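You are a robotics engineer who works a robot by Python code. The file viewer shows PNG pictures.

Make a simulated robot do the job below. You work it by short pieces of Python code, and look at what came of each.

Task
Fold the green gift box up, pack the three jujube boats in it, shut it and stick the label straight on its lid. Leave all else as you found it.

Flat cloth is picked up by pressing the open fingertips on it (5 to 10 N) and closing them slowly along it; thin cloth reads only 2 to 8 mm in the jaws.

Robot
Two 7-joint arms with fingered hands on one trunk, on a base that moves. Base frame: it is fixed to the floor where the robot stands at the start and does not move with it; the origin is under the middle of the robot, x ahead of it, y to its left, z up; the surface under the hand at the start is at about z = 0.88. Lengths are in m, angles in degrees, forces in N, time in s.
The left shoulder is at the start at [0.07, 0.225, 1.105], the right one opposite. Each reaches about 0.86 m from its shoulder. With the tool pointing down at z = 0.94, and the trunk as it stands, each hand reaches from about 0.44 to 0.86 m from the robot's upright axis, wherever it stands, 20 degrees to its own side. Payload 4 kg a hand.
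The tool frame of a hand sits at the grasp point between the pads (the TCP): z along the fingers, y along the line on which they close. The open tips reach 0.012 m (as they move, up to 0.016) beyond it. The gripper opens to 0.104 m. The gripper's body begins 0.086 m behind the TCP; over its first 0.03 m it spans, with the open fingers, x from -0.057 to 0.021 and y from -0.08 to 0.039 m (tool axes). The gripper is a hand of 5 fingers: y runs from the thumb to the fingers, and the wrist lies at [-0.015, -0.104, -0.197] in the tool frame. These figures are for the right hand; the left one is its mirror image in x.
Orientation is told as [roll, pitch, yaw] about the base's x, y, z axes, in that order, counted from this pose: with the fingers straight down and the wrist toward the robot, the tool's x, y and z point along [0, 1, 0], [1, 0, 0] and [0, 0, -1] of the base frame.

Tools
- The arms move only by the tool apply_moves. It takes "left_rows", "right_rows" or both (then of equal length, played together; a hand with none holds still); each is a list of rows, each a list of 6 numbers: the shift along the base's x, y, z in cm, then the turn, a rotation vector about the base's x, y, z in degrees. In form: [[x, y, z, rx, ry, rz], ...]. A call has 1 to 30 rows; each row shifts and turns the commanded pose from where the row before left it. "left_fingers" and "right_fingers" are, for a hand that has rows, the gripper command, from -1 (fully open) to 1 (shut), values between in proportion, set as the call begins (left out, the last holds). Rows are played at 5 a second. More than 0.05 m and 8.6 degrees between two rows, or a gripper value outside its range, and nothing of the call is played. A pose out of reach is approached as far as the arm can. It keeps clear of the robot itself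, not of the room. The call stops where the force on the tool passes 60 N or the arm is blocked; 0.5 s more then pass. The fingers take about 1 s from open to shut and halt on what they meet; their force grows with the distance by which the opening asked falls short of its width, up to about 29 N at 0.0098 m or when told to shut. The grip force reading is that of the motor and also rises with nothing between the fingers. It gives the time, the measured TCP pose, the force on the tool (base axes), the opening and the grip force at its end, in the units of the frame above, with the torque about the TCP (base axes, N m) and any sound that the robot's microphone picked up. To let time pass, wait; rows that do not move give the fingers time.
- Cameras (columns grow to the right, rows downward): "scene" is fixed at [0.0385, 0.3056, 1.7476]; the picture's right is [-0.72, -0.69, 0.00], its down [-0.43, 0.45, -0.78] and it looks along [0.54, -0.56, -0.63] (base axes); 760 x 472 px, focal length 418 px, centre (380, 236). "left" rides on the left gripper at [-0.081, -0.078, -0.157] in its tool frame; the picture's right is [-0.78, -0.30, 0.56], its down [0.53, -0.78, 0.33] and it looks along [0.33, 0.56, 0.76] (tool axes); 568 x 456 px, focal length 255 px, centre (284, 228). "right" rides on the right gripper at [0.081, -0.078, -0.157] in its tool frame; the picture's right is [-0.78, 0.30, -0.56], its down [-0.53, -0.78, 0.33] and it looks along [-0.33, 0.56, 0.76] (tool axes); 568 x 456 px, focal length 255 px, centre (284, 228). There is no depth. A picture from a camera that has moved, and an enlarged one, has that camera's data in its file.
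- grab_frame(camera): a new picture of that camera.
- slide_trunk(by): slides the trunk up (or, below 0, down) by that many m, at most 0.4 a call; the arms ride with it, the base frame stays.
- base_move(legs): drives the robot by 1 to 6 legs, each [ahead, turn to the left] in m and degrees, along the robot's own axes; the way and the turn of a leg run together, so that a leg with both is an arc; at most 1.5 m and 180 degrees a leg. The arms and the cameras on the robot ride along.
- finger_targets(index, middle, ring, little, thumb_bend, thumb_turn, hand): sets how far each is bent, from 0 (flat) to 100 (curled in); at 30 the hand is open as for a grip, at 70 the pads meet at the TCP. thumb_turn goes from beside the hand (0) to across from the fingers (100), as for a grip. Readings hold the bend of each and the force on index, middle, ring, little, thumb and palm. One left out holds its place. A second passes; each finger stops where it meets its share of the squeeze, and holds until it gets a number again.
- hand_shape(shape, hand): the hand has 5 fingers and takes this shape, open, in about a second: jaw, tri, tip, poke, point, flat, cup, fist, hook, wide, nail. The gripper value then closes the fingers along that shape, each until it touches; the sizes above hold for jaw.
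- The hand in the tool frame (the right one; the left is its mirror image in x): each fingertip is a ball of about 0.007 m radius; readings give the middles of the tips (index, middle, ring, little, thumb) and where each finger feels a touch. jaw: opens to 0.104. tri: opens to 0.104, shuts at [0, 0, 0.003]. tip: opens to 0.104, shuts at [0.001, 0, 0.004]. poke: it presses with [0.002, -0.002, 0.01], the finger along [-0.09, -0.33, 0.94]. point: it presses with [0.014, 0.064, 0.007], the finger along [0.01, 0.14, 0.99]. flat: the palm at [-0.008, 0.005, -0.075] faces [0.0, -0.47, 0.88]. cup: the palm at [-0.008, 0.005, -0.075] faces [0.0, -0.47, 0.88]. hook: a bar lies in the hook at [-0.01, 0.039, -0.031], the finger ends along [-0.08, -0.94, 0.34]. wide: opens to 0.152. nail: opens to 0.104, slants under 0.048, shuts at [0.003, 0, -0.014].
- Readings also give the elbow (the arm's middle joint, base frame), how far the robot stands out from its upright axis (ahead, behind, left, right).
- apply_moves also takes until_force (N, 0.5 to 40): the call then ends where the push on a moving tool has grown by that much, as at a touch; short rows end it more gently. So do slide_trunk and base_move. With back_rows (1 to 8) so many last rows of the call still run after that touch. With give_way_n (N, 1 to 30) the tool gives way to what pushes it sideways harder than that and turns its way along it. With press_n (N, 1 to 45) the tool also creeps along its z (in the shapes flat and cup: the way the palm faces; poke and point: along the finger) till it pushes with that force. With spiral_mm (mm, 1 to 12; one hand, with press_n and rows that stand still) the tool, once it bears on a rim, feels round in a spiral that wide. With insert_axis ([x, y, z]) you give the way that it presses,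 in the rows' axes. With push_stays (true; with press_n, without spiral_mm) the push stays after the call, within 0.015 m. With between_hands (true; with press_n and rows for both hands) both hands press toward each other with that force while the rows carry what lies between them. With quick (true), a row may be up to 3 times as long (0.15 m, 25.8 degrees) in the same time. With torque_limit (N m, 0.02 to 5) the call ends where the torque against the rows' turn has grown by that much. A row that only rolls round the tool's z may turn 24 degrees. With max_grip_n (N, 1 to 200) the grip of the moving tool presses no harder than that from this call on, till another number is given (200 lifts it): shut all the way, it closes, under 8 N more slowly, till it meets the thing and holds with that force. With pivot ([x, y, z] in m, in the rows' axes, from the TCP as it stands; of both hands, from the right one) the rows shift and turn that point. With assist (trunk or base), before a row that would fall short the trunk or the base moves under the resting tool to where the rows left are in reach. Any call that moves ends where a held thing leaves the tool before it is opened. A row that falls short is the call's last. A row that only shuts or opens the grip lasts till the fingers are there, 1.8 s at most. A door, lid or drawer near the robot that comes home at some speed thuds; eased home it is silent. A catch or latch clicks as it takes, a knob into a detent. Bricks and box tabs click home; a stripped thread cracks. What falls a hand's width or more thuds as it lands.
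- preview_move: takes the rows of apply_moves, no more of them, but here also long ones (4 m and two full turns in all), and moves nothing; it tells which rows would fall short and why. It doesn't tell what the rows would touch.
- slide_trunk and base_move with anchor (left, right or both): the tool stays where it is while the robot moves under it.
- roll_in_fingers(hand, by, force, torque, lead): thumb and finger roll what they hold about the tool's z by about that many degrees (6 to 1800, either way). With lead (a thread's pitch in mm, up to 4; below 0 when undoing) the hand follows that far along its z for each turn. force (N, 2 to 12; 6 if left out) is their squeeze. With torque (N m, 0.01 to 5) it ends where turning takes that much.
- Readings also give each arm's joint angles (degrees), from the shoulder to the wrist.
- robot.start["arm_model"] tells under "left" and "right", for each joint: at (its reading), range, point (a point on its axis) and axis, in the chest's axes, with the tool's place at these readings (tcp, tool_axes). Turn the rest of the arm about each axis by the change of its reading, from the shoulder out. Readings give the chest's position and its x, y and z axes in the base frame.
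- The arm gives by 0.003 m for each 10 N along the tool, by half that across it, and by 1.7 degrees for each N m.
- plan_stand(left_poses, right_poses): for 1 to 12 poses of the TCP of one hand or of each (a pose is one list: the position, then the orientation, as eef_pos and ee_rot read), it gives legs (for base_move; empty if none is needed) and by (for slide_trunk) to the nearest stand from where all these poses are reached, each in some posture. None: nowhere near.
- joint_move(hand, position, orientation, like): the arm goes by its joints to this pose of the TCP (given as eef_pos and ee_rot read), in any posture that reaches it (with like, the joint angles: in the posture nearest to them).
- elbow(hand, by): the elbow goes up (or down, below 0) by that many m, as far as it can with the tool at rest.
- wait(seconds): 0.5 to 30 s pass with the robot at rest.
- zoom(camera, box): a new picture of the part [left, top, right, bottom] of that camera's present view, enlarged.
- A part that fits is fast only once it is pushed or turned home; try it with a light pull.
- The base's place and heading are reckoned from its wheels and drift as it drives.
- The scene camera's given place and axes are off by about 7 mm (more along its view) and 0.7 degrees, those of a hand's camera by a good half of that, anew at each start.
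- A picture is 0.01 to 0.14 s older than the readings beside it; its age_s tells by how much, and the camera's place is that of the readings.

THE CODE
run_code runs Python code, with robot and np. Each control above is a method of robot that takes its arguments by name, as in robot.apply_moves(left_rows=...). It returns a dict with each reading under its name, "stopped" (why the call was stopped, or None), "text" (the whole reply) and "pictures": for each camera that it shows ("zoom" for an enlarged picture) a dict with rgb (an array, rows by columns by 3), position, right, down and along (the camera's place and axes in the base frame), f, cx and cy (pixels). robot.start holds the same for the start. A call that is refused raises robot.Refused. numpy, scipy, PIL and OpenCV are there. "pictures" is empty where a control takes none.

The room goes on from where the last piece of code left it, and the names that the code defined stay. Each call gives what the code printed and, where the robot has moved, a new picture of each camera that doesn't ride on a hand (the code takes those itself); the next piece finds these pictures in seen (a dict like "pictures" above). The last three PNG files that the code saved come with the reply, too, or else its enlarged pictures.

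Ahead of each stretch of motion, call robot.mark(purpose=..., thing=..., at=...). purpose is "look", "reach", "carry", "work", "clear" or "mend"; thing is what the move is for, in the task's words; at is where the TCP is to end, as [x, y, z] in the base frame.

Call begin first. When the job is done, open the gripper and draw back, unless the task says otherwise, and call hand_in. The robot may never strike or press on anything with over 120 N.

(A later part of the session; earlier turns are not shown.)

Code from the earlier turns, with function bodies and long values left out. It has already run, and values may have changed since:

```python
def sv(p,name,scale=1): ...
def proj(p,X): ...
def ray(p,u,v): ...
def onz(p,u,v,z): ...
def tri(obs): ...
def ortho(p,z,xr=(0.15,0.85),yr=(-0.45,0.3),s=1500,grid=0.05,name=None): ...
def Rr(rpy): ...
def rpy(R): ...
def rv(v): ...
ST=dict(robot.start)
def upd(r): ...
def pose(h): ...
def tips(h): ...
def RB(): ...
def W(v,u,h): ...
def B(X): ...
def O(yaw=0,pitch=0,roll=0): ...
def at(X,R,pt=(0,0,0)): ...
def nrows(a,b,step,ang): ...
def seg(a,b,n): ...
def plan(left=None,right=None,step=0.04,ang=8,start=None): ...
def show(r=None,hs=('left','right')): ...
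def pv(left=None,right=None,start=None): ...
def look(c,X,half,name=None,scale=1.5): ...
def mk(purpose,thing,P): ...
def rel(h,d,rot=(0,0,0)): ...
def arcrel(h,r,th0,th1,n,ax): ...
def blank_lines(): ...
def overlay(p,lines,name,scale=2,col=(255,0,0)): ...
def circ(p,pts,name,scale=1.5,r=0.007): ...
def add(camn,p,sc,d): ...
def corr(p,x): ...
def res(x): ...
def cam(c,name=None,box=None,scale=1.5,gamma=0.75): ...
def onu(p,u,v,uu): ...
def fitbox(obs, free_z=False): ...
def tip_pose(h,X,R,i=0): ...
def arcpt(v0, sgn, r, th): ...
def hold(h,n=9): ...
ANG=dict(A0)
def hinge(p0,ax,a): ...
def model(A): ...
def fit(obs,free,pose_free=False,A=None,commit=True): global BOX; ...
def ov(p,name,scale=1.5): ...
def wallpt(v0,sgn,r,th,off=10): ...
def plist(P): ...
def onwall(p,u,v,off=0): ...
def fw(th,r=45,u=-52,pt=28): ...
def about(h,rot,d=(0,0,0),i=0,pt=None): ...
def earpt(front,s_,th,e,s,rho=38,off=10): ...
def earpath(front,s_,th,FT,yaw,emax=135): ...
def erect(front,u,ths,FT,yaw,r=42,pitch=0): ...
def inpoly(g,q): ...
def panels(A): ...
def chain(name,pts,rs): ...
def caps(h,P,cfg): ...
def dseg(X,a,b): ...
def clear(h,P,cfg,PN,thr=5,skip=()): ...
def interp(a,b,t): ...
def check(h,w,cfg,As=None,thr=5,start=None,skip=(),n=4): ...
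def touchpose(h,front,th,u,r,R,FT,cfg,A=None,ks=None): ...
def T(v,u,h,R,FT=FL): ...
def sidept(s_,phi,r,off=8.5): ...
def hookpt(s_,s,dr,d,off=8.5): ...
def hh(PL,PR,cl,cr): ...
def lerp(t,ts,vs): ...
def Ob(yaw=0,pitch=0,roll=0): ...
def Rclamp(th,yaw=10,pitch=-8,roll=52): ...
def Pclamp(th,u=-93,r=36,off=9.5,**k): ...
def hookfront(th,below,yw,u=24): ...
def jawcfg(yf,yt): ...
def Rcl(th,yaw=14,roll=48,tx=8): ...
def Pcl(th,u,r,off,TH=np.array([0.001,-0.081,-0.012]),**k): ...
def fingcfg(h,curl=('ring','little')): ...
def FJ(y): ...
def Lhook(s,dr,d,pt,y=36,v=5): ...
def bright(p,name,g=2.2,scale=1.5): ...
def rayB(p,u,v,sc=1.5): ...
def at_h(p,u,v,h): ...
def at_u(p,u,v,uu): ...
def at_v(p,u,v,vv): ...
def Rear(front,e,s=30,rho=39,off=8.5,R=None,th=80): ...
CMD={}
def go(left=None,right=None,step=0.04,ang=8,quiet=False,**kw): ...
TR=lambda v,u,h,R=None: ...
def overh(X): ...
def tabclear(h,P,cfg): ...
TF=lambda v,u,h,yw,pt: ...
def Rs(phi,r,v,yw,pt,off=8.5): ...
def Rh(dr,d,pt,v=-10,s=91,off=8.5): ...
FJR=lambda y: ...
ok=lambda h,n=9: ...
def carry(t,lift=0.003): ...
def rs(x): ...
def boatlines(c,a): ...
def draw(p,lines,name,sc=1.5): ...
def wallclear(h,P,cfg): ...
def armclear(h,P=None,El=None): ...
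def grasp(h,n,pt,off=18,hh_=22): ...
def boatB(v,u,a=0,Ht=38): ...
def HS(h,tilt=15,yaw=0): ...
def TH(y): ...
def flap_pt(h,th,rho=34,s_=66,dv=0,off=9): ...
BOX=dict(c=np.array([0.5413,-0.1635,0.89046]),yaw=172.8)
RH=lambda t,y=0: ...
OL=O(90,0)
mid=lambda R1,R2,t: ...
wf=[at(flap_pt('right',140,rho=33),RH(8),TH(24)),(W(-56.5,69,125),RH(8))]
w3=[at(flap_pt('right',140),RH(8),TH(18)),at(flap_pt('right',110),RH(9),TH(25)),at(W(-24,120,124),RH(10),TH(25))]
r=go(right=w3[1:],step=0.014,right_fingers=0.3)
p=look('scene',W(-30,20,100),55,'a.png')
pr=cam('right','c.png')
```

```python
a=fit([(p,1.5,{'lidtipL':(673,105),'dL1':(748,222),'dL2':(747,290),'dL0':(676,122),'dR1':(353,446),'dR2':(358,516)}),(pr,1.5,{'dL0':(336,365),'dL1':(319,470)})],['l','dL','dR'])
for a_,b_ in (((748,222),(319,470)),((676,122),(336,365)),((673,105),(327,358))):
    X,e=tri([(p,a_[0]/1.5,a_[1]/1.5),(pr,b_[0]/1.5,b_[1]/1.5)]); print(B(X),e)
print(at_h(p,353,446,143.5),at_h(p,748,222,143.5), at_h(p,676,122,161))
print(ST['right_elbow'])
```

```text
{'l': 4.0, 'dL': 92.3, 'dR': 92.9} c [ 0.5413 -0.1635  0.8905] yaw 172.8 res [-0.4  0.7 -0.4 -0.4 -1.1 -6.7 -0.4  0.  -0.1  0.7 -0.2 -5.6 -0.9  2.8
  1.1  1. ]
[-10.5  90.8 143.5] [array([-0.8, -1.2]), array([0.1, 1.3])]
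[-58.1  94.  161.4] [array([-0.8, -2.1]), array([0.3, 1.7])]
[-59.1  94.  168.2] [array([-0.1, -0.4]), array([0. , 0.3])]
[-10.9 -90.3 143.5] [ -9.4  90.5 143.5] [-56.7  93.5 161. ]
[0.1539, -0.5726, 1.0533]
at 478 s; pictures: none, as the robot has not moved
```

```python
def hingeB(): b=np.radians(ANG['b']); return np.array([-59.5-57.5*np.cos(b),57.5*np.sin(b)])
def tuck_pt(al,ph,rho=38,u=15,off=9):
    a=np.radians(al); g=np.radians(al-ph)
    q=hingeB()+110.5*np.array([np.cos(a),np.sin(a)])+rho*np.array([np.cos(g),np.sin(g)])+off*np.array([-np.sin(g),np.cos(g)])
    return W(q[0],u,q[1])
AL=lambda al,ph:{'l':180-ANG['b']-al,'t':ph}
print(hingeB(),ANG['b'],ANG['l'])
RT=lambda pt:O(180,pt)
BK=HS('left',0,50)
# T approach
tA=[(W(-108,135,150),RH(25)),(W(-114,100,192),RH(58)),(W(-112,35,210),RH(85)),at(tuck_pt(88,-8,off=12),RT(0),TH(28))]
print('T approach'); check('right',tA,jawcfg(28,29),thr=8)
# S approach
sA=[(W(30,0,100),OL),(W(35,0,135),mid(OL,BK,0.45)),(W(5,-5,138),mid(OL,BK,0.9)),(W(-15,0,138),BK),(W(-38,15,138),BK)]
print('S approach'); check('left',sA,jawcfg(11,12),thr=8)
phs=[20,40,60,80,97]
t1=[at(tuck_pt(86,f),RT(0),TH(28)) for f in phs]
print('T fold'); check('right',t1,jawcfg(28,29),As=[AL(86,f) for f in phs],start=tA[-1],thr=6,n=2)
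print('S during'); check('left',[sA[-1]]*5,jawcfg(11,12),As=[AL(86,f) for f in phs],start=sA[-1],thr=6,n=1)
print([hh(sA[-1],P,jawcfg(11,12),jawcfg(28,29)) for P in t1])
BR=rv(RB()@[0,0,5])@rv(RB()@[0,-15,0])@O(90,-25)
print(np.round(RB().T@BR,2))
IX=np.array([-0.006,0.030,0.004])
Pb=at(W(-70.5,22,48),BR,IX); print('brace thumb',B(Pb[0]+BR@TH(30)),B(Pb[0]))
```

```text
[-61.75536313  57.45575112] 87.75207049344716 3.9891778444174246
T approach
0 {}
1 {}
2 {}
3 {'thumb-tuck': 6.5}
S approach
0 {}
1 {}
2 {'little-dR': -3.5}
3 {}
4 {'palm-dR': 7.5, 'index-lid': 2.5, 'mid-lid': 3.1, 'ring-lid': 6.7}
T fold
0 {'thumb-tuck': 0.1}
1 {'thumb-tuck': 0.0}
2 {'thumb-tuck': 0.0}
3 {'thumb-tuck': 0.0}
4 {'thumb-tuck': 0.0}
S during
0 {'palm-dR': 5.7, 'index-lid': -0.9, 'mid-lid': 0.3, 'ring-lid': 4.6}
1 {'palm-dR': 5.7, 'index-lid': -0.9, 'mid-lid': 0.3, 'ring-lid': 4.6}
2 {'palm-dR': 5.7, 'index-lid': -0.9, 'mid-lid': 0.3, 'ring-lid': 4.6}
3 {'palm-dR': 5.7, 'index-lid': -0.9, 'mid-lid': 0.3, 'ring-lid': 4.6}
4 {'palm-tuck': -4.5, 'palm-dR': 5.7, 'index-tuck': -3.7, 'index-lid': -0.9, 'mid-lid': 0.3, 'ring-lid': 4.6}
[(np.float64(47.9), 'index', 'thumb'), (np.float64(44.8), 'index', 'thumb'), (np.float64(38.8), 'thumb', 'thumb'), (np.float64(25.8), 'thumb', 'thumb'), (np.float64(14.4), 'thumb', 'thumb')]
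[[-0.96 -0.19  0.2 ]
 [-0.08  0.89  0.44]
 [-0.26  0.41 -0.88]]
brace thumb [-65.  -33.4  22.4] [-71.4  -7.1  37.7]
at 478 s; pictures: none, as the robot has not moved
```

```python
BK=HS('left',-6,60)
sA=[(W(30,0,100),OL),(W(42,5,135),mid(OL,BK,0.45)),(W(15,5,137),mid(OL,BK,0.9)),(W(-10,5,137),BK),(W(-42,15,137),BK)]
print('S approach'); check('left',sA,jawcfg(11,12),thr=8)
print('S during'); check('left',[sA[-1]]*2,jawcfg(11,12),As=[AL(86,f) for f in (90,100)],start=sA[-1],thr=6,n=1)
BR=rv(RB()@[0,-15,0])@O(90,-25)
Pb=at(W(-70.5,22,48),BR,IX); print('brace thumb',B(Pb[0]+BR@TH(30)),B(Pb[0]))
sB=[(W(20,-20,135),BK),(W(45,-110,130),mid(BK,BR,0.3)),(W(20,-185,120),mid(BK,BR,0.65)),(W(-70,-185,95),mid(BK,BR,0.95)),(W(-115,-130,65),BR),(W(-100,-30,42),BR),Pb]
ANG0=dict(ANG); ANG.update(AL(86,97))
print('S to brace'); check('left',sB[:1],jawcfg(11,12),start=sA[-1],thr=8); check('left',sB[1:],jawcfg(30,31),start=sB[0],thr=10)
cl=[(75,98,37,-4),(60,100,36,-9),(45,102,35,-14),(33,104,33,-19),(26,105,32,-22),(21,103,31,-25)]
t2=[at(tuck_pt(a,f,rho),RT(pt),TH(28)) for a,f,rho,pt in cl]
print('T close'); check('right',t2,jawcfg(28,29),As=[AL(a,f) for a,f,_,_ in cl],start=t1[-1],thr=6,n=2)
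print([hh(Pb,P,jawcfg(30,31),jawcfg(28,29)) for P in t1[-1:]+t2])
ANG.update(ANG0)
hd=np.array([np.cos(np.radians(-10.1)),np.sin(np.radians(-10.1)),0])
for sh in (0,0.10):
    S=lambda w:[(P[0]+sh*hd,P[1]) for P in w]
    print('--- shift',sh)
    for kw in (dict(left=S(sA+sB)),dict(right=S(tA+t1+t2+[(W(52,15,55),RT(-25))]))):
        rows=plan(step=10,ang=170,**kw); r=robot.preview_move(**rows); print(r['text'].split('\n')[0][:600])
```

```text
S approach
0 {}
1 {}
2 {}
3 {}
4 {'mid-lid': -0.5, 'index-lid': 0.4, 'ring-lid': 1.8}
S during
0 {'index-lid': -3.0, 'mid-lid': -3.1, 'ring-lid': -0.2}
1 {'index-tuck': 2.3, 'index-lid': -3.0, 'mid-lid': -3.1, 'ring-lid': -0.2}
brace thumb [-69.9 -33.7  22.4] [-74.   -6.9  37.7]
S to brace
0 {'index-tuck': 5.0}
0 {'index-tuck': 8.5, 'mid-dR': 8.0, 'ring-dR': 7.3}
1 {}
2 {}
3 {}
4 {}
5 {'index-lid': 3.0, 'index-back': 0.8, 'thumb-back': 0.7, 'thumb-lid': 3.5}
T close
0 {'thumb-tuck': -0.3}
1 {'thumb-tuck': -0.9}
2 {'thumb-tuck': -0.9, 'index-lid': 3.8, 'mid-lid': 4.0, 'ring-lid': 5.9}
3 {'index-lid': 1.9, 'mid-lid': 1.7, 'ring-lid': 4.2, 'thumb-tuck': -0.4}
4 {'index-lid': 0.3, 'mid-lid': -0.0, 'ring-lid': 2.8, 'thumb-tuck': -0.1}
5 {'index-lid': -0.1, 'mid-lid': -0.4, 'ring-lid': 2.5, 'thumb-tuck': -0.1, 'thumb-front': 4.3}
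[(np.float64(20.5), 'palm', 'index'), (np.float64(26.8), 'palm', 'index'), (np.float64(39.0), 'palm', 'index'), (np.float64(50.9), 'palm', 'index'), (np.float64(58.2), 'index', 'index'), (np.float64(60.6), 'index', 'index'), (np.float64(63.8), 'index', 'index')]
--- shift 0
left hand would fall short: row 7, 8, 9 (row 7: joint 4 at its end (1 is at the shoulder); short by 0.035 m and 15.0 degrees; another posture of the arm reaches the last pose; with assist the robot looks for a place from which the rows are in reach)
right hand would fall short: row 13, 14, 15, 16 (row 13: joint 4 at its end (1 is at the shoulder); short by 0.015 m and 4.0 degrees; the last pose is in reach with the trunk moved by 0.15 m; with assist the robot looks for a place from which the rows are in reach)
--- shift 0.1
every row is in reach
every row is in reach
at 478 s; pictures: scene
```

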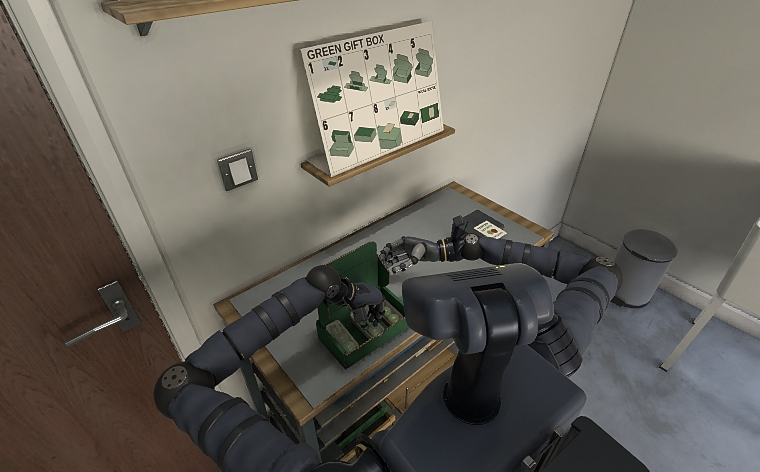

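```python
CMD['left']=None
mk('clear','white jujube boat and right dust flap',sA[0])
r=go(left=[sA[0]],right=[tA[0]],step=0.03)
p0=look('scene',W(-30,20,120),80,'a.png'); P0={h:pose(h) for h in('left','right')}
if not r['stopped']:
    mk('reach','tuck of the gift box lid (base backs off for room)',sA[0])
    r=upd(robot.base_move(legs=[[-0.11,0]],anchor='both')); show(r); print(ST['robot x, y, heading'],ST['left_elbow'],ST['right_elbow'])
    p1=look('scene',W(-30,20,120),80,'b.png')
```

```text
stopped: None t 480.0
  > left joints allow a turn about the tool's z of: [160.0, -170.0]
  > right joints allow a turn about the tool's z of: [150.0, -130.0]
left tcpB [31.3 -2.3 95.4] rot [0.0, 0.6, -97.1] F(box) [-0.1  0.6 -0.6] gap 0.0084 ff [0.1, 0.0, 0.0, 0.0, 0.1, 0.1]
   index [37.   8.8 91.4] mid [19.8  8.7 92. ] thumb [ 31.6 -14.6  92.8] q [93.2, 21.8, -79.1, 107.6, 96.9, -64.2, -0.5]
right tcpB [-110.1  134.3  149.9] rot [64.8, 0.0, -7.2] F(box) [ 0.6 -0.1  0.3] gap 0.036 ff [0.0, 0.0, 0.0, 0.1, 0.0, 0.0]
   index [-134.8  127.7  153.4] mid [-135.3  137.   137.6] thumb [-84.2 131.9 148.6] q [65.9, 70.8, -59.3, 103.2, 122.3, -36.9, 33.8]
stopped: None t 483.5
left tcpB [32.7 -3.9 95.7] rot [-0.1, 0.7, -97.1] F(box) [ 0.2  0.5 -0.1] gap 0.0084 ff [0.0, 0.0, 0.0, 0.0, 0.0, 0.0]
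   index [38.3  7.1 91.7] mid [21.1  7.  92.3] thumb [ 32.9 -16.3  93.1] q [91.6, 16.1, -78.0, 82.5, 102.9, -68.6, -21.6]
right tcpB [-108.4  132.8  149.5] rot [64.9, 0.1, -7.3] F(box) [ 0.4 -0.2  1. ] gap 0.036 ff [0.0, 0.1, 0.1, 0.1, 0.1, 0.0]
   index [-133.1  126.2  152.9] mid [-133.6  135.5  137.2] thumb [-82.5 130.4 148.3] q [71.6, 51.7, -58.5, 75.6, 120.8, -47.0, 26.0]
[0.0088, 0.0057, -10.1] [0.4471, 0.2301, 1.1185] [0.2039, -0.5098, 1.0465]
at 484 s; pictures: scene, a.png, b.png
```

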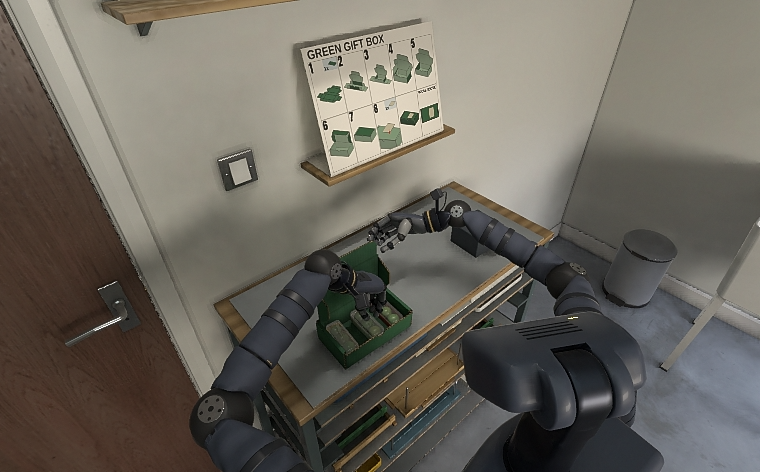

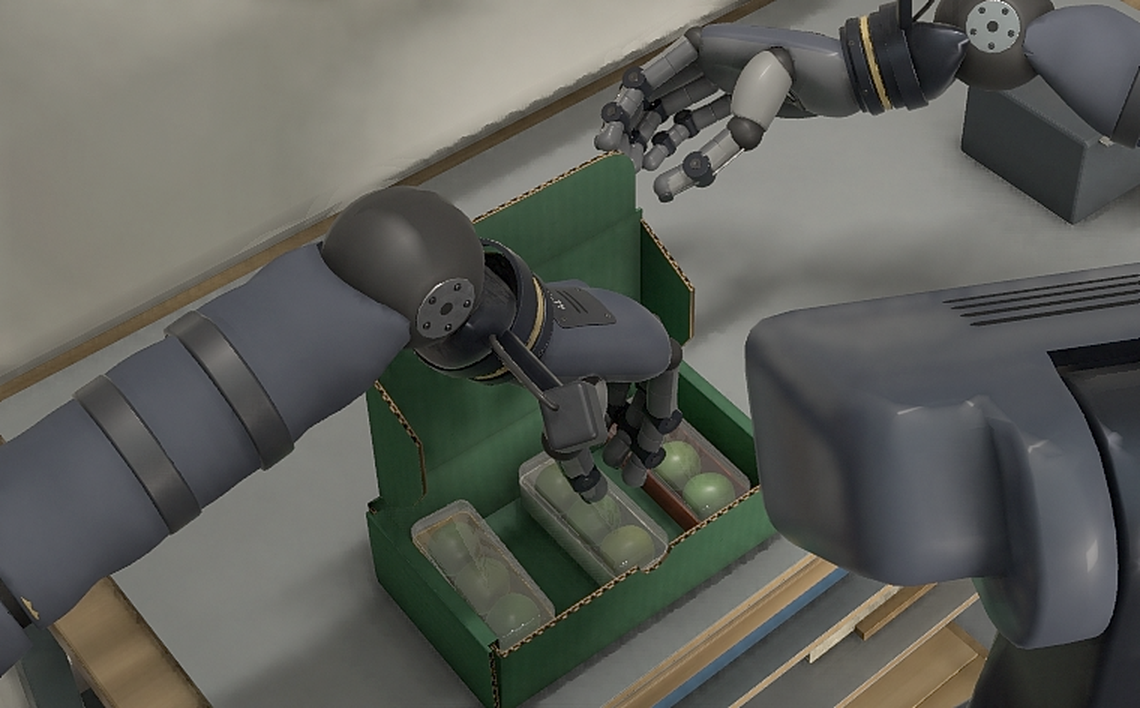

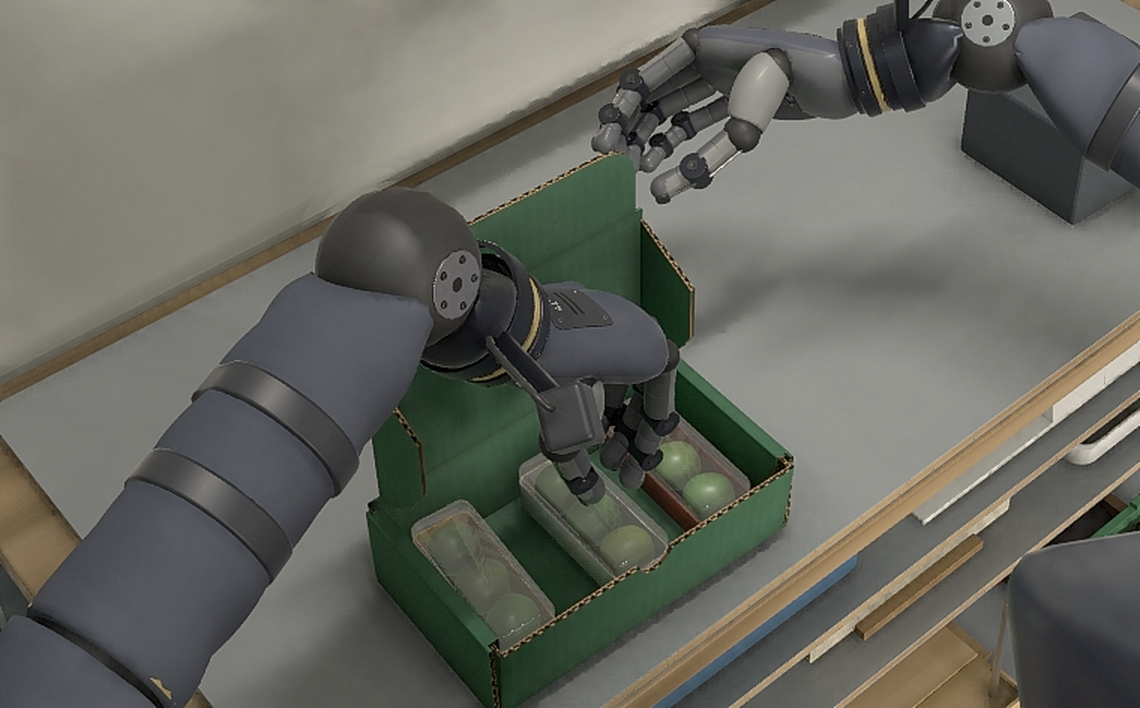

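```python
CMD['left']=None; CMD['right']=None
sA[-1]=(W(-39,15,137),BK)
mk('reach','tuck of the gift box lid',tA[-1])
wR=[interp(tA[0],tA[1],0.6),tA[1],tA[2],tA[3]]
rows=plan(sA[1:],wR,step=10,ang=170); r=robot.preview_move(**rows); print(r['text'].split('\n')[0])
if r['text'].startswith('every'):
    r=go(left=sA[1:],right=wR,right_fingers=0.23,left_fingers=0.88)
    print(ST['left_elbow'],ST['right_elbow'])
p=look('scene',W(-30,20,130),75,'a.png'); pl=cam('left','b.png'); pr=cam('right','c.png')
```

```text
every row is in reach
stopped: None t 490.1
  > left joints allow a turn about the tool's z of: [240.0, -60.0]
  > right joints allow a turn about the tool's z of: [80.0, -90.0]
left tcpB [-40.2  16.9 137.8] rot [-95.9, -0.2, 53.0] F(box) [ 0.1 -0.7 -0.4] gap 0.007 ff [0.0, 0.2, 0.0, 0.0, 0.0, 0.0]
   index [-48.5   9.9 143.9] mid [-49.6  10.  127.3] thumb [-38.4  28.3 137.7] q [65.0, 1.6, -85.5, 97.0, 149.1, 102.5, -4.3]
right tcpB [-103.7   15.5  209.8] rot [0.1, 0.2, -7.4] F(box) [-0.3  0.3  0.1] gap 0.04 ff [0.0, 0.0, 0.0, 0.0, 0.0, 0.0]
   index [-130.5    9.4  205.1] mid [-130.2   26.8  206.4] thumb [-76.4  15.7 207.1] q [109.1, 22.9, -85.8, 74.2, 76.1, -81.6, 49.5]
[0.4096, 0.1559, 0.965] [0.3119, -0.3865, 1.2098]
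at 490 s; pictures: scene, a.png, b.png, c.png
```

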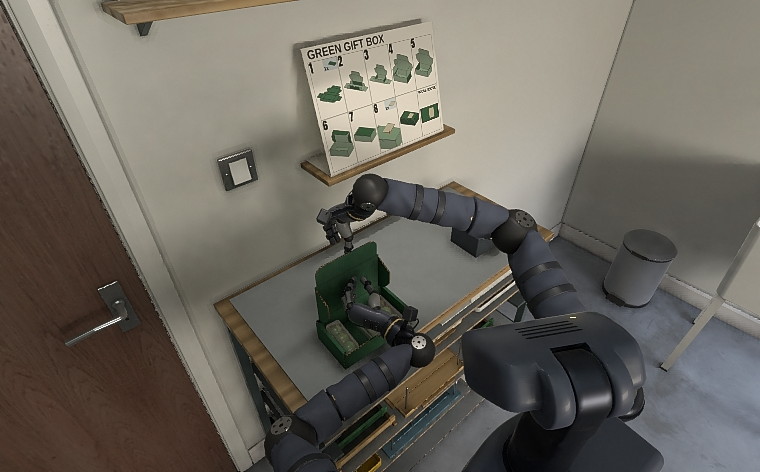

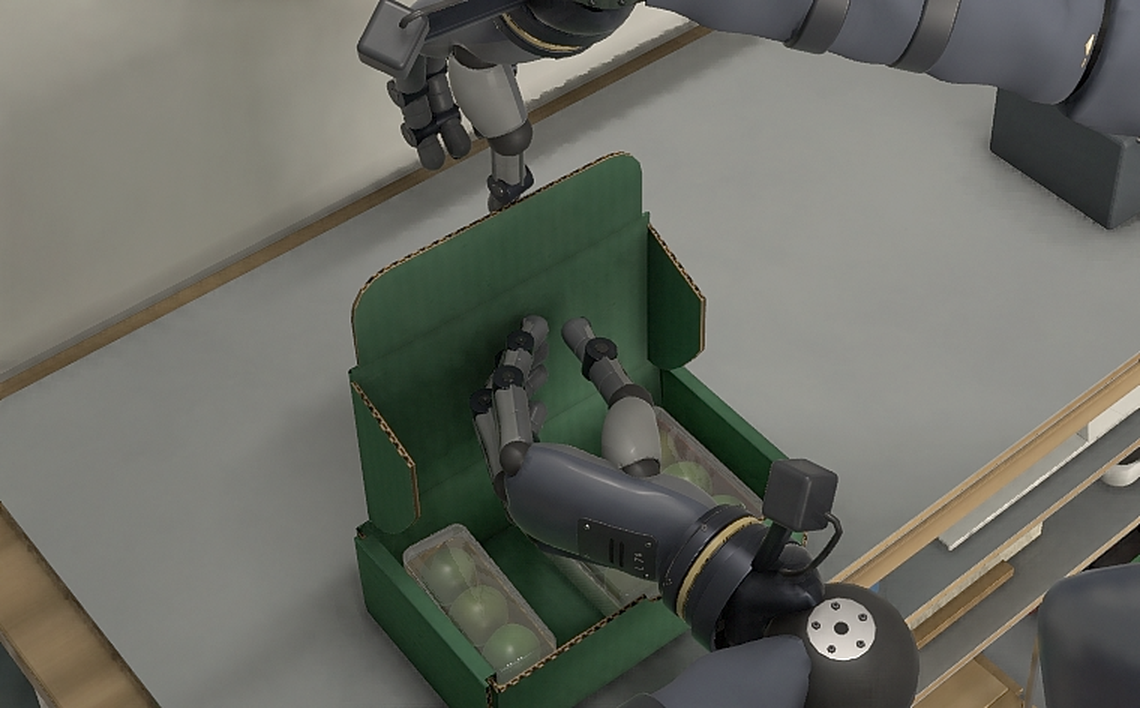

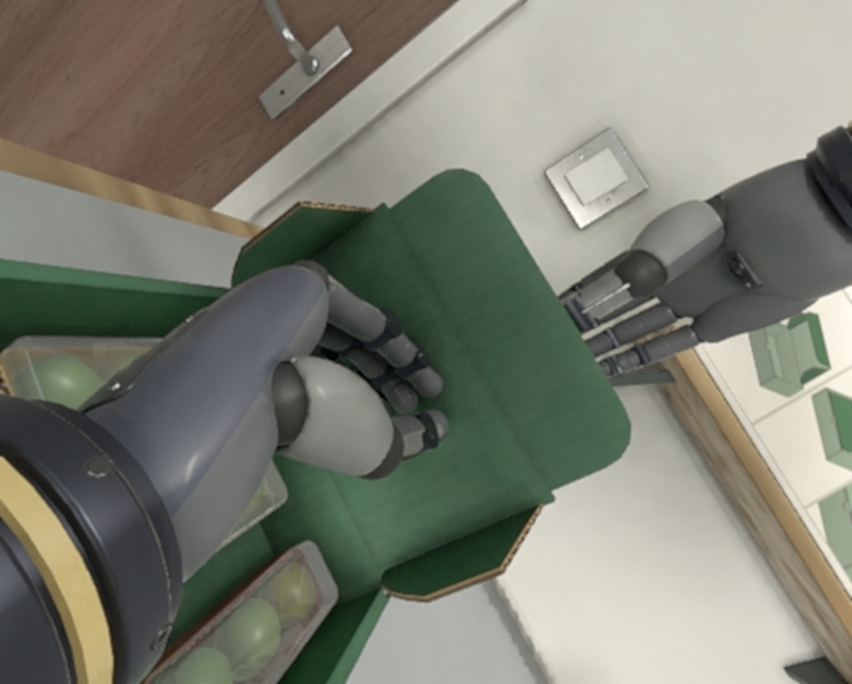

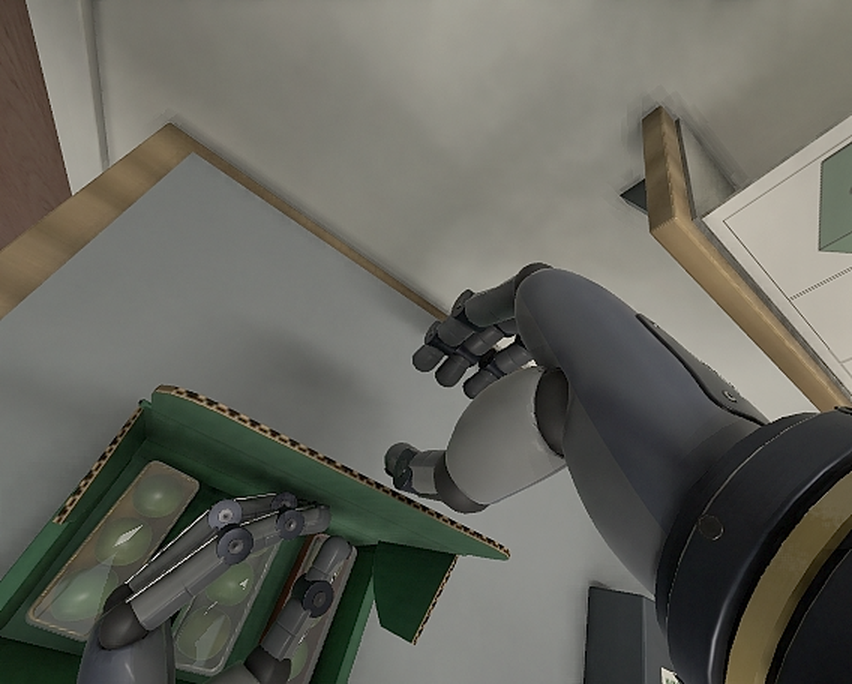

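```python
print(at_h(p,413,467,143.5),at_h(p,353,383,161),at_h(p,703,300,143.5),at_h(p,650,225,161))
fit([(p,1.5,{'lidtipL':(646,213),'lidtipR':(351,371),'dL1':(703,300),'dR1':(413,467),'FtopR':(494,686)}),(pr,1.5,{'lidtipR':(141,401),'dR1':(58,522),'dL1':(415,642)}),(pl,1.5,{'lidtipR':(385,206),'lidtipL':(553,499),'dR1':(303,204),'dL1':(501,571)})],['l','dL','dR'],commit=False)
t1=[at(tuck_pt(87,f,u=13),RT(0),TH(26.5)) for f in (10,25,40,55,65)]
mk('work','tuck of the gift box lid',t1[-1])
r=go(right=t1,step=0.01)
show(None,['left'])
p=look('scene',W(-30,20,130),75,'a.png'); pl=cam('left','b.png'); pr=cam('right','c.png')
```

```text
[ -9.3 -91.  143.5] [-59.  -90.9 161. ] [ -9.1  90.  143.5] [-57.2  93.7 161. ]
{'l': 3.8, 'dL': 90.3, 'dR': 93.1} c [ 0.5413 -0.1635  0.8905] yaw 172.8 res [ 0.6  0.6 -1.3  2.   1.  -1.7 -0.4 -0.8  0.4  0.2 -2.4 -0.1  1.  -1.6
 -0.1 -1.8 -4.8 -3.7 -2.9 -0.9 -3.5 -0.1 -1.7 -0.2]
stopped: None t 492.4
  > right joints allow a turn about the tool's z of: [100.0, -120.0]
right tcpB [-52.8  14.  198.8] rot [0.3, 0.0, -7.5] F(box) [-5.6  0.8  4.4] gap 0.0398 ff [0.0, 0.0, 0.0, 0.0, 7.6, 0.0]
   index [-79.6   7.9 194.2] mid [-79.3  25.3 195.5] thumb [-27.6  13.1 196.2] q [109.9, 29.0, -86.0, 89.4, 76.1, -83.9, 58.5]
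left tcpB [-36.1  15.5 136.8] rot [-95.7, -0.3, 52.9] F(box) [ 8.1 -1.3 -4. ] gap 0.0056 ff [8.5, 0.0, 0.0, 0.0, 0.1, 0.0]
   index [-42.9  10.1 142.8] mid [-45.5   8.6 126.3] thumb [-34.2  26.9 136.7] q [64.9, 1.7, -85.7, 97.3, 149.1, 102.8, -4.3]
at 492 s; pictures: scene, a.png, b.png, c.png
```

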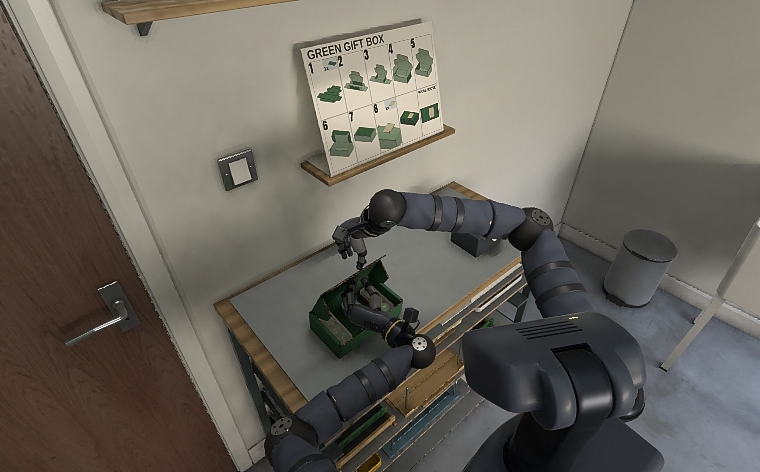

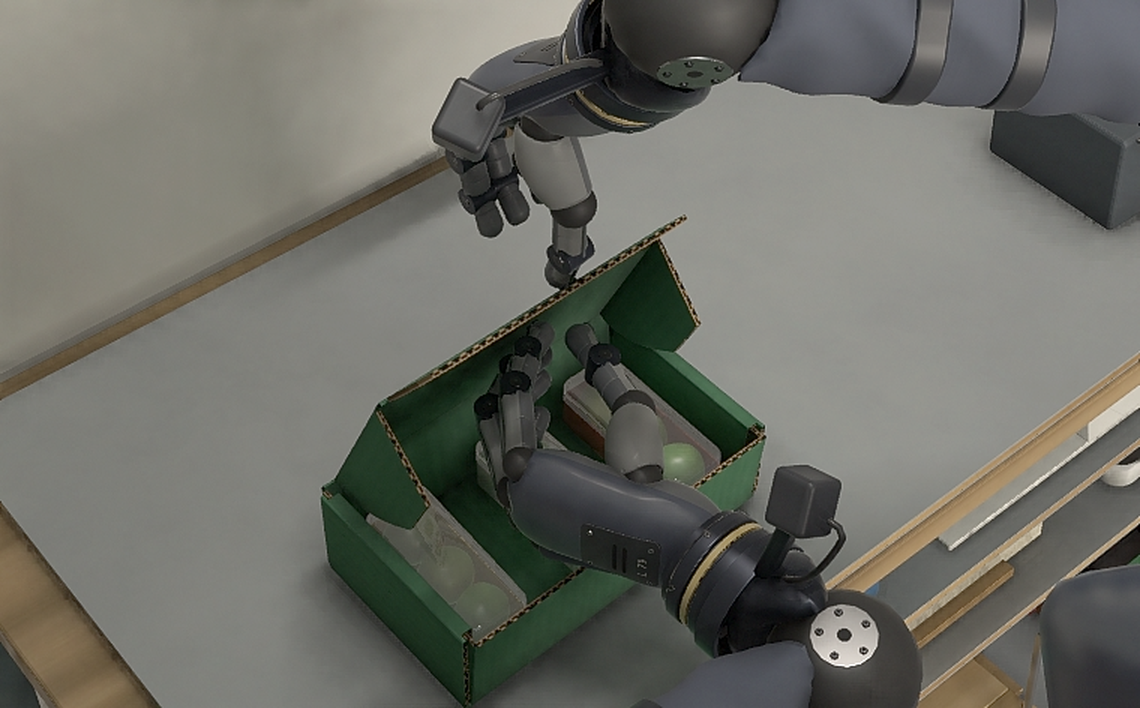

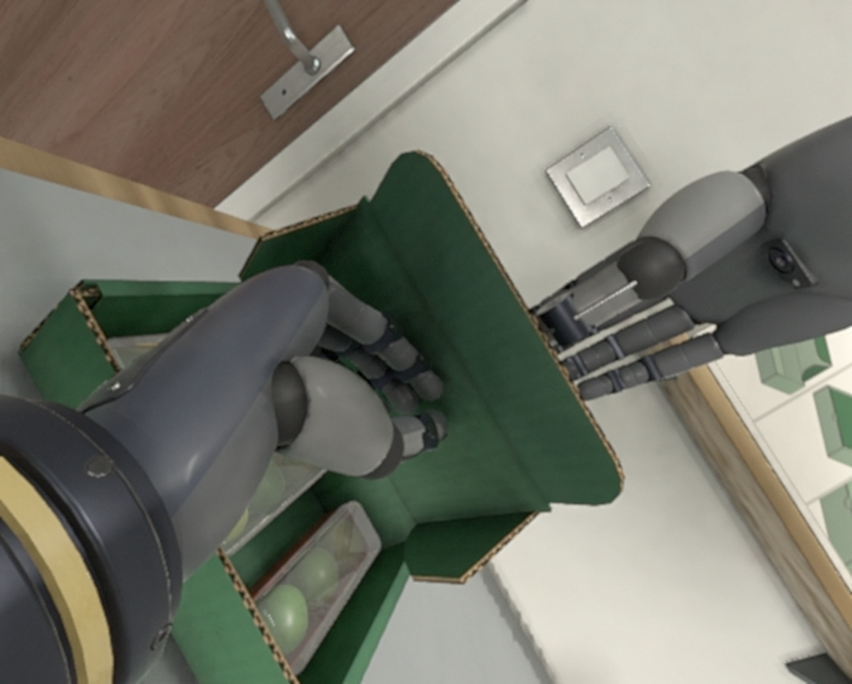

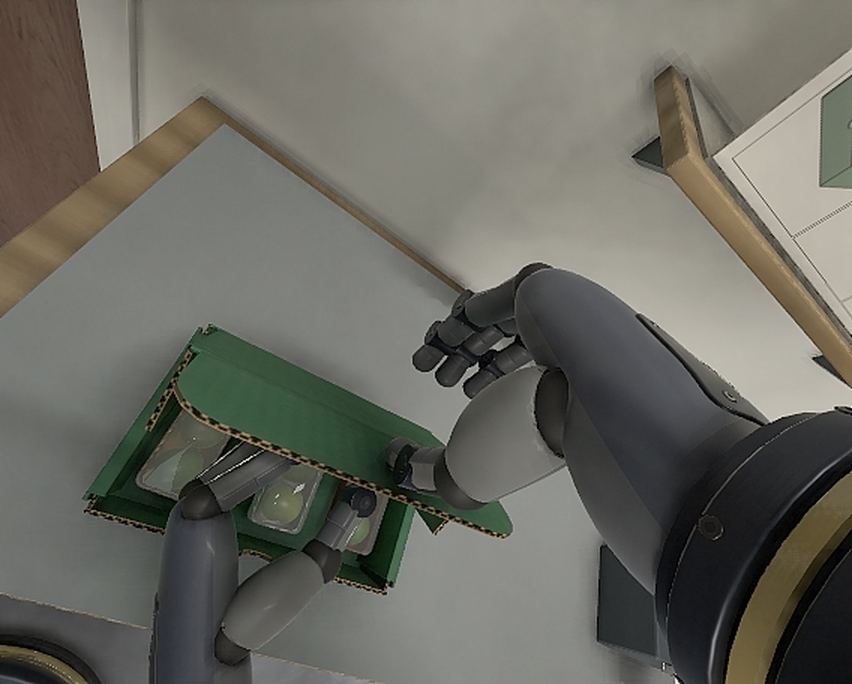

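```python
BOXold=dict(BOX)
ANG.update(l=25,t=25)
a=fit([(p,1.5,{'FtopL':(762,433),'FtopR':(469,642),'cFR':(469,703),'cFL':(753,497),'BtopR':(330,488),'lidtipR':(380,404),'dR1':(427,507),'dL1':(698,323),'dL0':(660,242)}),
       (pr,1.5,{'FtopR':(87,511),'FtopL':(388,592),'dR1':(149,428),'dL1':(437,533)}),
       (pl,1.5,{'lidtipR':(367,199),'lidtipL':(548,510),'dR1':(260,237),'dL1':(463,580),'tkR':(422,152),'tkL':(622,487),'FtopR':(76,292)})],['l','t','dL','dR','f','b'],True)
print('shift',(BOX['c']-BOXold['c'])@RB()*1000)
show(None); ov(p,'a.png'); ov(pl,'b.png'); ov(pr,'c.png')
print(ST['right_touch'],ST['left_touch'])
```

```text
{'l': 13.1, 't': 22.1, 'dL': 94.5, 'dR': 89.8, 'f': 82.5, 'b': 98.9} c [ 0.5778 -0.171   0.8905] yaw 176.3 res [ 1.5  1.3  3.   1.   1.6  0.9  0.1 -0.3  2.1 10.6 -2.6  1.  -0.2 -1.4
  0.6  0.3 -1.4 -0.9  2.5 -3.2 -0.  -0.7  0.4 -1.  -0.7  0.2 -4.1  2.9
 -3.7  1.2  0.1 -0.6 -1.6  0.6  0.  10.4 -9.1 -5.4 -0.1 -0.3]
shift [-36.95473109   5.11822489   0.        ]
left tcpB [  1.8  12.5 136.8] rot [-95.7, -0.3, 52.9] F(box) [ 8.  -1.8 -4. ] gap 0.0056 ff [8.5, 0.0, 0.0, 0.0, 0.1, 0.0]
   index [ -5.3   7.6 142.8] mid [ -7.9   6.2 126.3] thumb [  4.4  23.8 136.7] q [64.9, 1.7, -85.7, 97.3, 149.1, 102.8, -4.3]
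right tcpB [-14.9  12.1 198.8] rot [0.3, 0.0, -7.5] F(box) [-5.6  1.1  4.4] gap 0.0398 ff [0.0, 0.0, 0.0, 0.0, 7.6, 0.0]
   index [-42.    7.6 194.2] mid [-40.7  25.  195.5] thumb [ 10.2   9.6 196.2] q [109.9, 29.0, -86.0, 89.4, 76.1, -83.9, 58.5]
[None, None, None, None, [0.0049, -0.0276, 0.0127]] [[-0.0098, 0.0089, 0.012], None, None, None, None]
at 492 s; pictures: a.png, b.png, c.png
```

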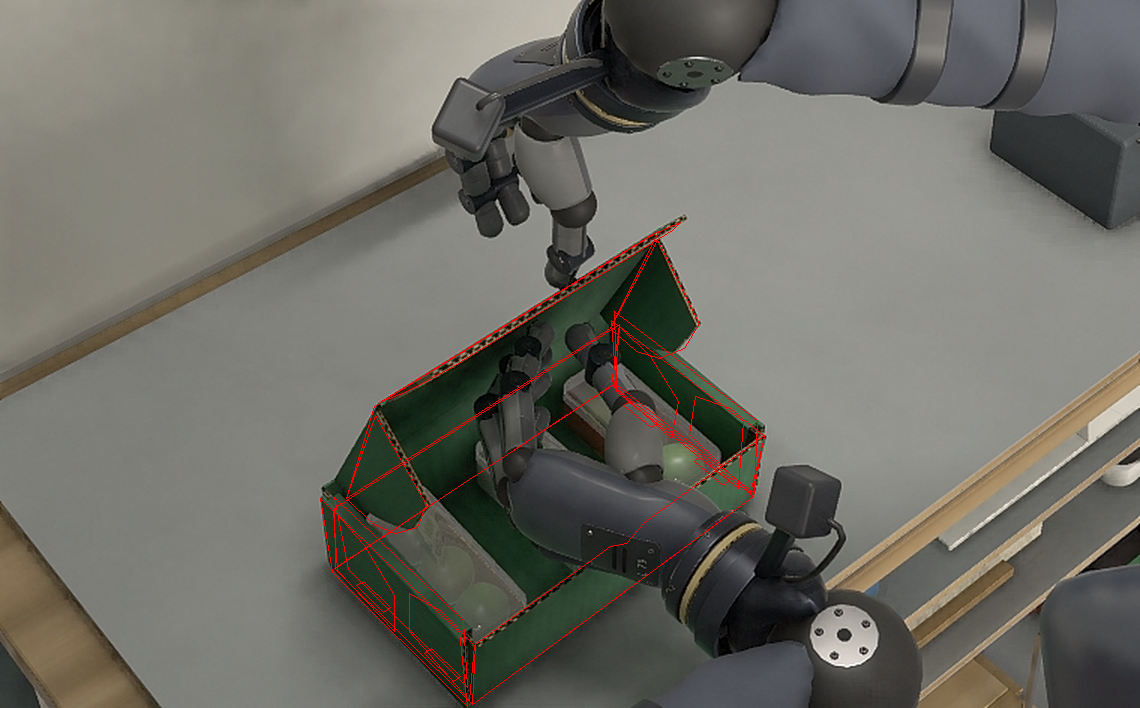

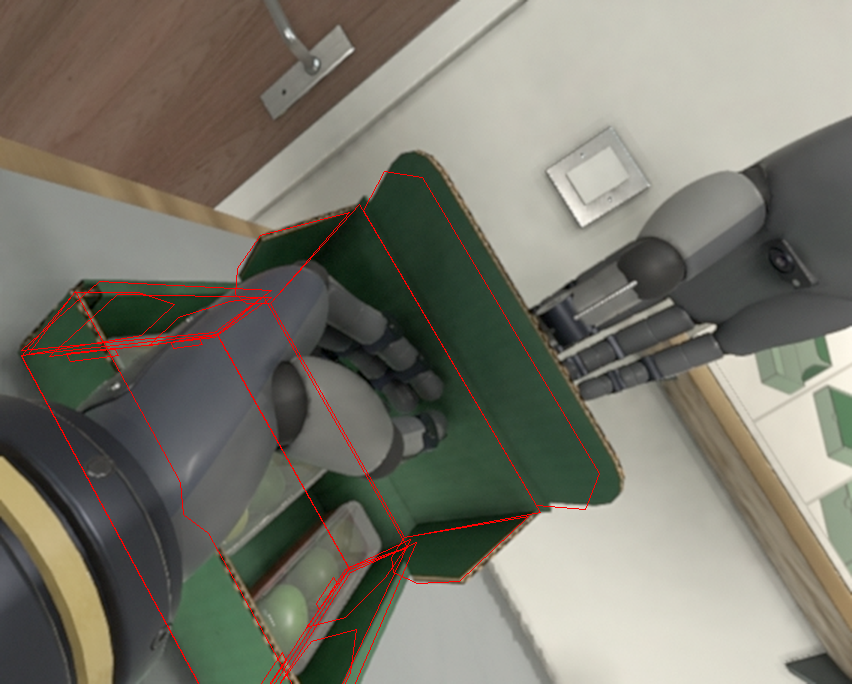

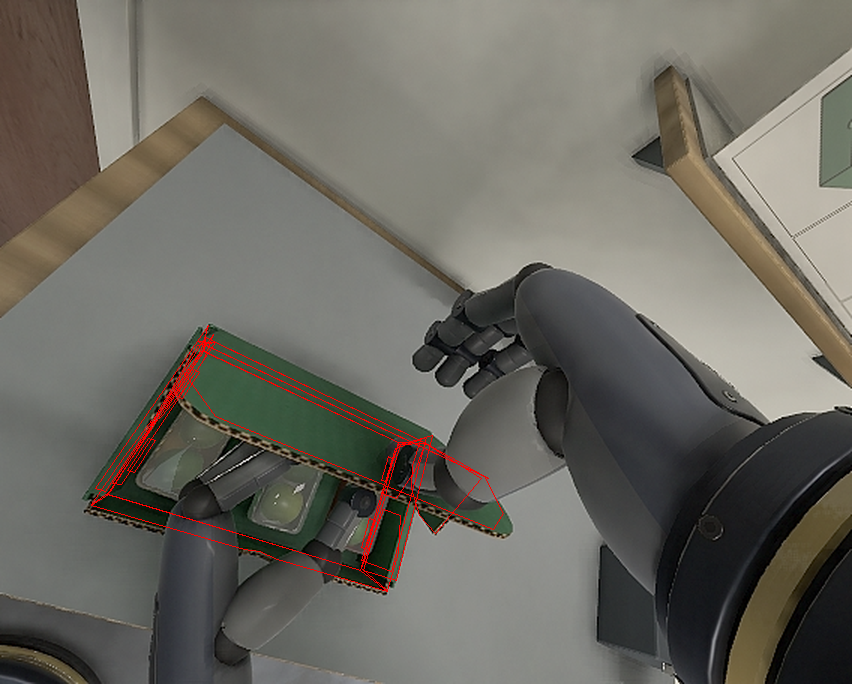

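```python
def T3(*o):
    X,e=tri([(q,u/1.5,v/1.5) for q,u,v in o]); return B(X),[tuple(x) for x in e]
print('BtopR',T3((p,328,487),(pr,207,327)))
print('FtopR',T3((p,469,642),(pr,87,511),(pl,76,292)))
print('FtopL',T3((p,762,433),(pr,388,592)))
print('lidtipR',T3((p,380,404),(pl,367,199)))
print('dR1',T3((p,427,507),(pr,149,428),(pl,260,237)))
print('dL1',T3((p,698,323),(pr,437,533),(pl,463,580)))
print('tkL',T3((pr,505,536),(pl,622,480)),'tkR',T3((pr,186,408),(pl,428,155)))
p2=look('scene',W(-10,-60,70),45,'a.png'); pl2=look('left',W(0,-70,150),110,'b.png'); pr2=look('right',W(-20,-80,100),90,'c.png')
```

```text
BtopR (array([ -51.3, -101.9,   73.7]), [(np.float64(-0.2), np.float64(-0.1)), (np.float64(-0.0), np.float64(0.2))])
FtopR (array([  67.7, -101.1,   57.7]), [(np.float64(4.0), np.float64(1.2)), (np.float64(1.4), np.float64(-3.2)), (np.float64(-0.5), np.float64(-2.6))])
FtopL (array([67.4, 98. , 60.6]), [(np.float64(0.2), np.float64(-0.2)), (np.float64(-0.2), np.float64(-0.1))])
lidtipR (array([ -5.3, -91.9, 164.4]), [(np.float64(0.3), np.float64(-1.4)), (np.float64(-1.3), np.float64(-0.3))])
dR1 (array([ 27.3, -93.1, 118.3]), [(np.float64(0.4), np.float64(-0.8)), (np.float64(0.1), np.float64(-0.4)), (np.float64(-1.1), np.float64(-0.3))])
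dL1 (array([ 26.5,  88.8, 120.7]), [(np.float64(0.4), np.float64(-0.8)), (np.float64(-0.1), np.float64(0.2)), (np.float64(-0.7), np.float64(-0.4))])
tkL (array([ 28.6,  74.1, 202.1]), [(np.float64(1.1), np.float64(0.7)), (np.float64(-1.5), np.float64(-0.8))]) tkR (array([ 28.2, -77.7, 202.8]), [(np.float64(5.0), np.float64(0.0)), (np.float64(-2.2), np.float64(-3.3))])
at 492 s; pictures: a.png, b.png, c.png
```

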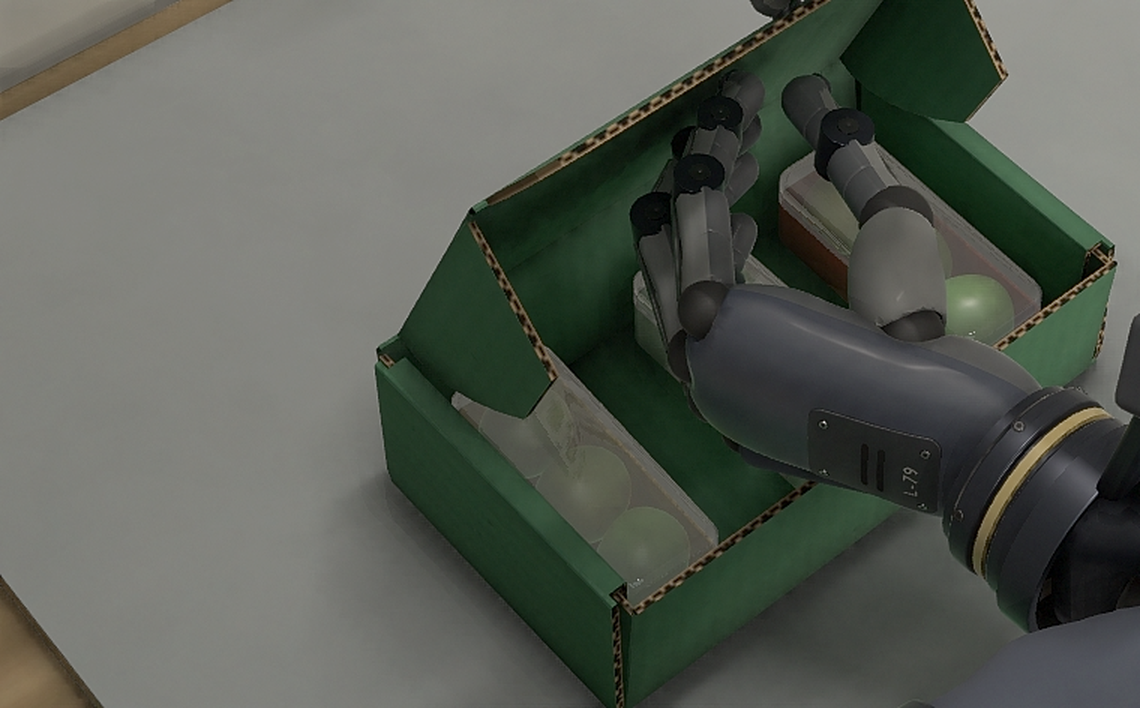

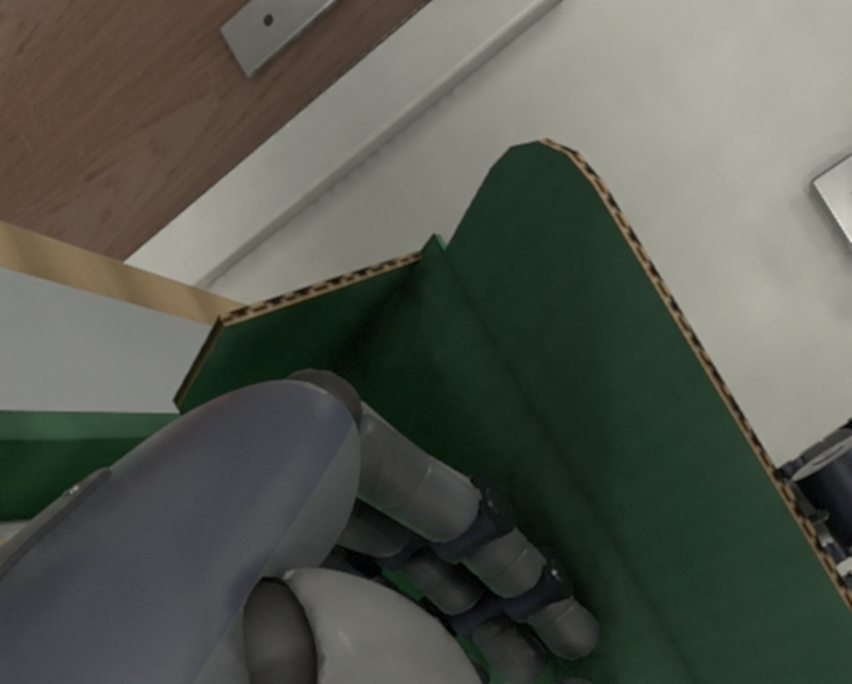

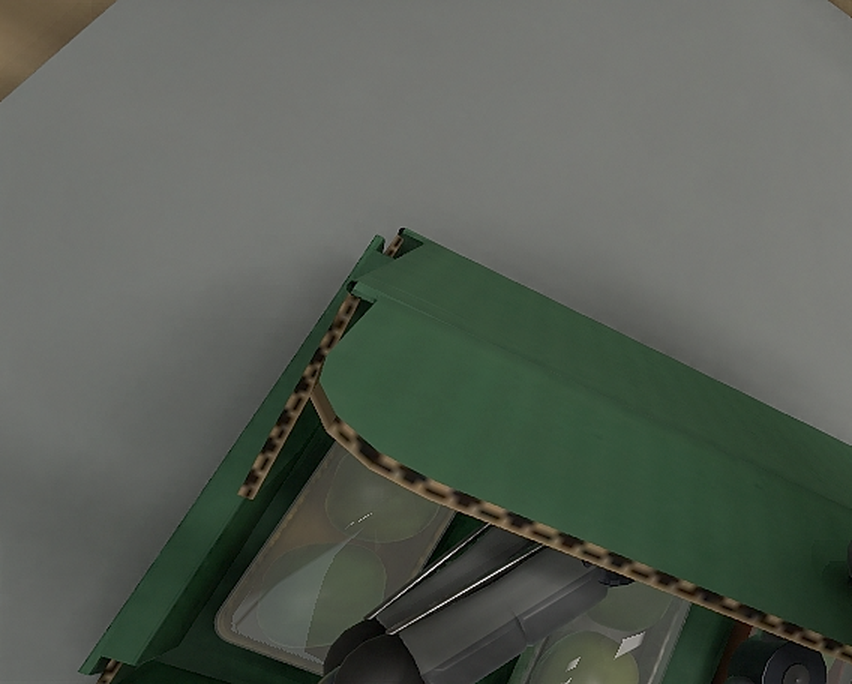

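```python
ANG.update(b=87.8,f=86.5,ty=6,dz=6,l=20,t=15)
obs=[(p,1.5,{'FtopL':(762,433),'FtopR':(469,642),'cFR':(469,701),'BtopR':(328,489),'lidtipR':(380,404),'dR1':(427,507),'dL1':(698,323),'dL0':(660,242)}),
       (pr,1.5,{'FtopR':(87,511),'FtopL':(388,592),'dR1':(149,428),'dL1':(437,533),'BtopR':(209,327),'tkL':(503,536)}),
       (pl,1.5,{'lidtipR':(367,199),'lidtipL':(548,510),'dR1':(260,237),'dL1':(463,580),'FtopR':(76,292),'tkL':(620,475)})]
a=fit(obs,['l','t','dL','dR','ty','dz','tx'],True)
P_,_=model(ANG); print({k:np.round(P_[k],1) for k in('cFL','cFR','cBL','cBR','lidtipR','lidtipL','tkL')})
show(None); print(B(CMD['right'][0]),B(CMD['left'][0]))
```

```text
{'l': 27.0, 't': 12.8, 'dL': 94.6, 'dR': 89.8, 'ty': 3.5, 'dz': 5.7, 'tx': -0.4} c [ 0.5766 -0.1699  0.8905] yaw 176.7 res [ 1.5  0.4  3.7  0.2  2.2  1.8 -1.8  0.5  0.4  0.1  0.4 -2.1  0.4 -0.2
  1.  -2.5  1.  -1.6  0.6 -0.6 -0.2 -0.3 -0.3 -0.2  0.8 -0.8 -0.4 -0.1
 -1.8 -1.7  0.4  2.   0.8 -1.7 -1.1  0.2 -0.2 -1.9 -1.4 -1.5]
{'cFL': array([ 59.4, 101. ,   1.2]), 'cFR': array([  59.4, -101. ,    2.8]), 'cBL': array([-59.4, 101. ,   8.6]), 'cBR': array([ -59.4, -101. ,   10.1]), 'lidtipR': array([ -5.7, -91.8, 164.8]), 'lidtipL': array([ -5.7,  94.2, 163.4]), 'tkL': array([ 28.1,  71.5, 202.4])}
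left tcpB [  0.6  13.5 136.8] rot [-95.7, -0.3, 52.9] F(box) [ 8.  -1.8 -4. ] gap 0.0056 ff [8.5, 0.0, 0.0, 0.0, 0.1, 0.0]
   index [ -6.6   8.6 142.8] mid [ -9.2   7.3 126.3] thumb [  3.3  24.7 136.7] q [64.9, 1.7, -85.7, 97.3, 149.1, 102.8, -4.3]
right tcpB [-16.1  13.2 198.8] rot [0.3, 0.0, -7.5] F(box) [-5.6  1.2  4.4] gap 0.0398 ff [0.0, 0.0, 0.0, 0.0, 7.6, 0.0]
   index [-43.3   8.9 194.2] mid [-41.8  26.3 195.5] thumb [  9.   10.5 196.2] q [109.9, 29.0, -86.0, 89.4, 76.1, -83.9, 58.5]
[-15.   12.1 193.4] [ -2.3  13.2 137. ]
at 492 s; pictures: none, as the robot has not moved
```

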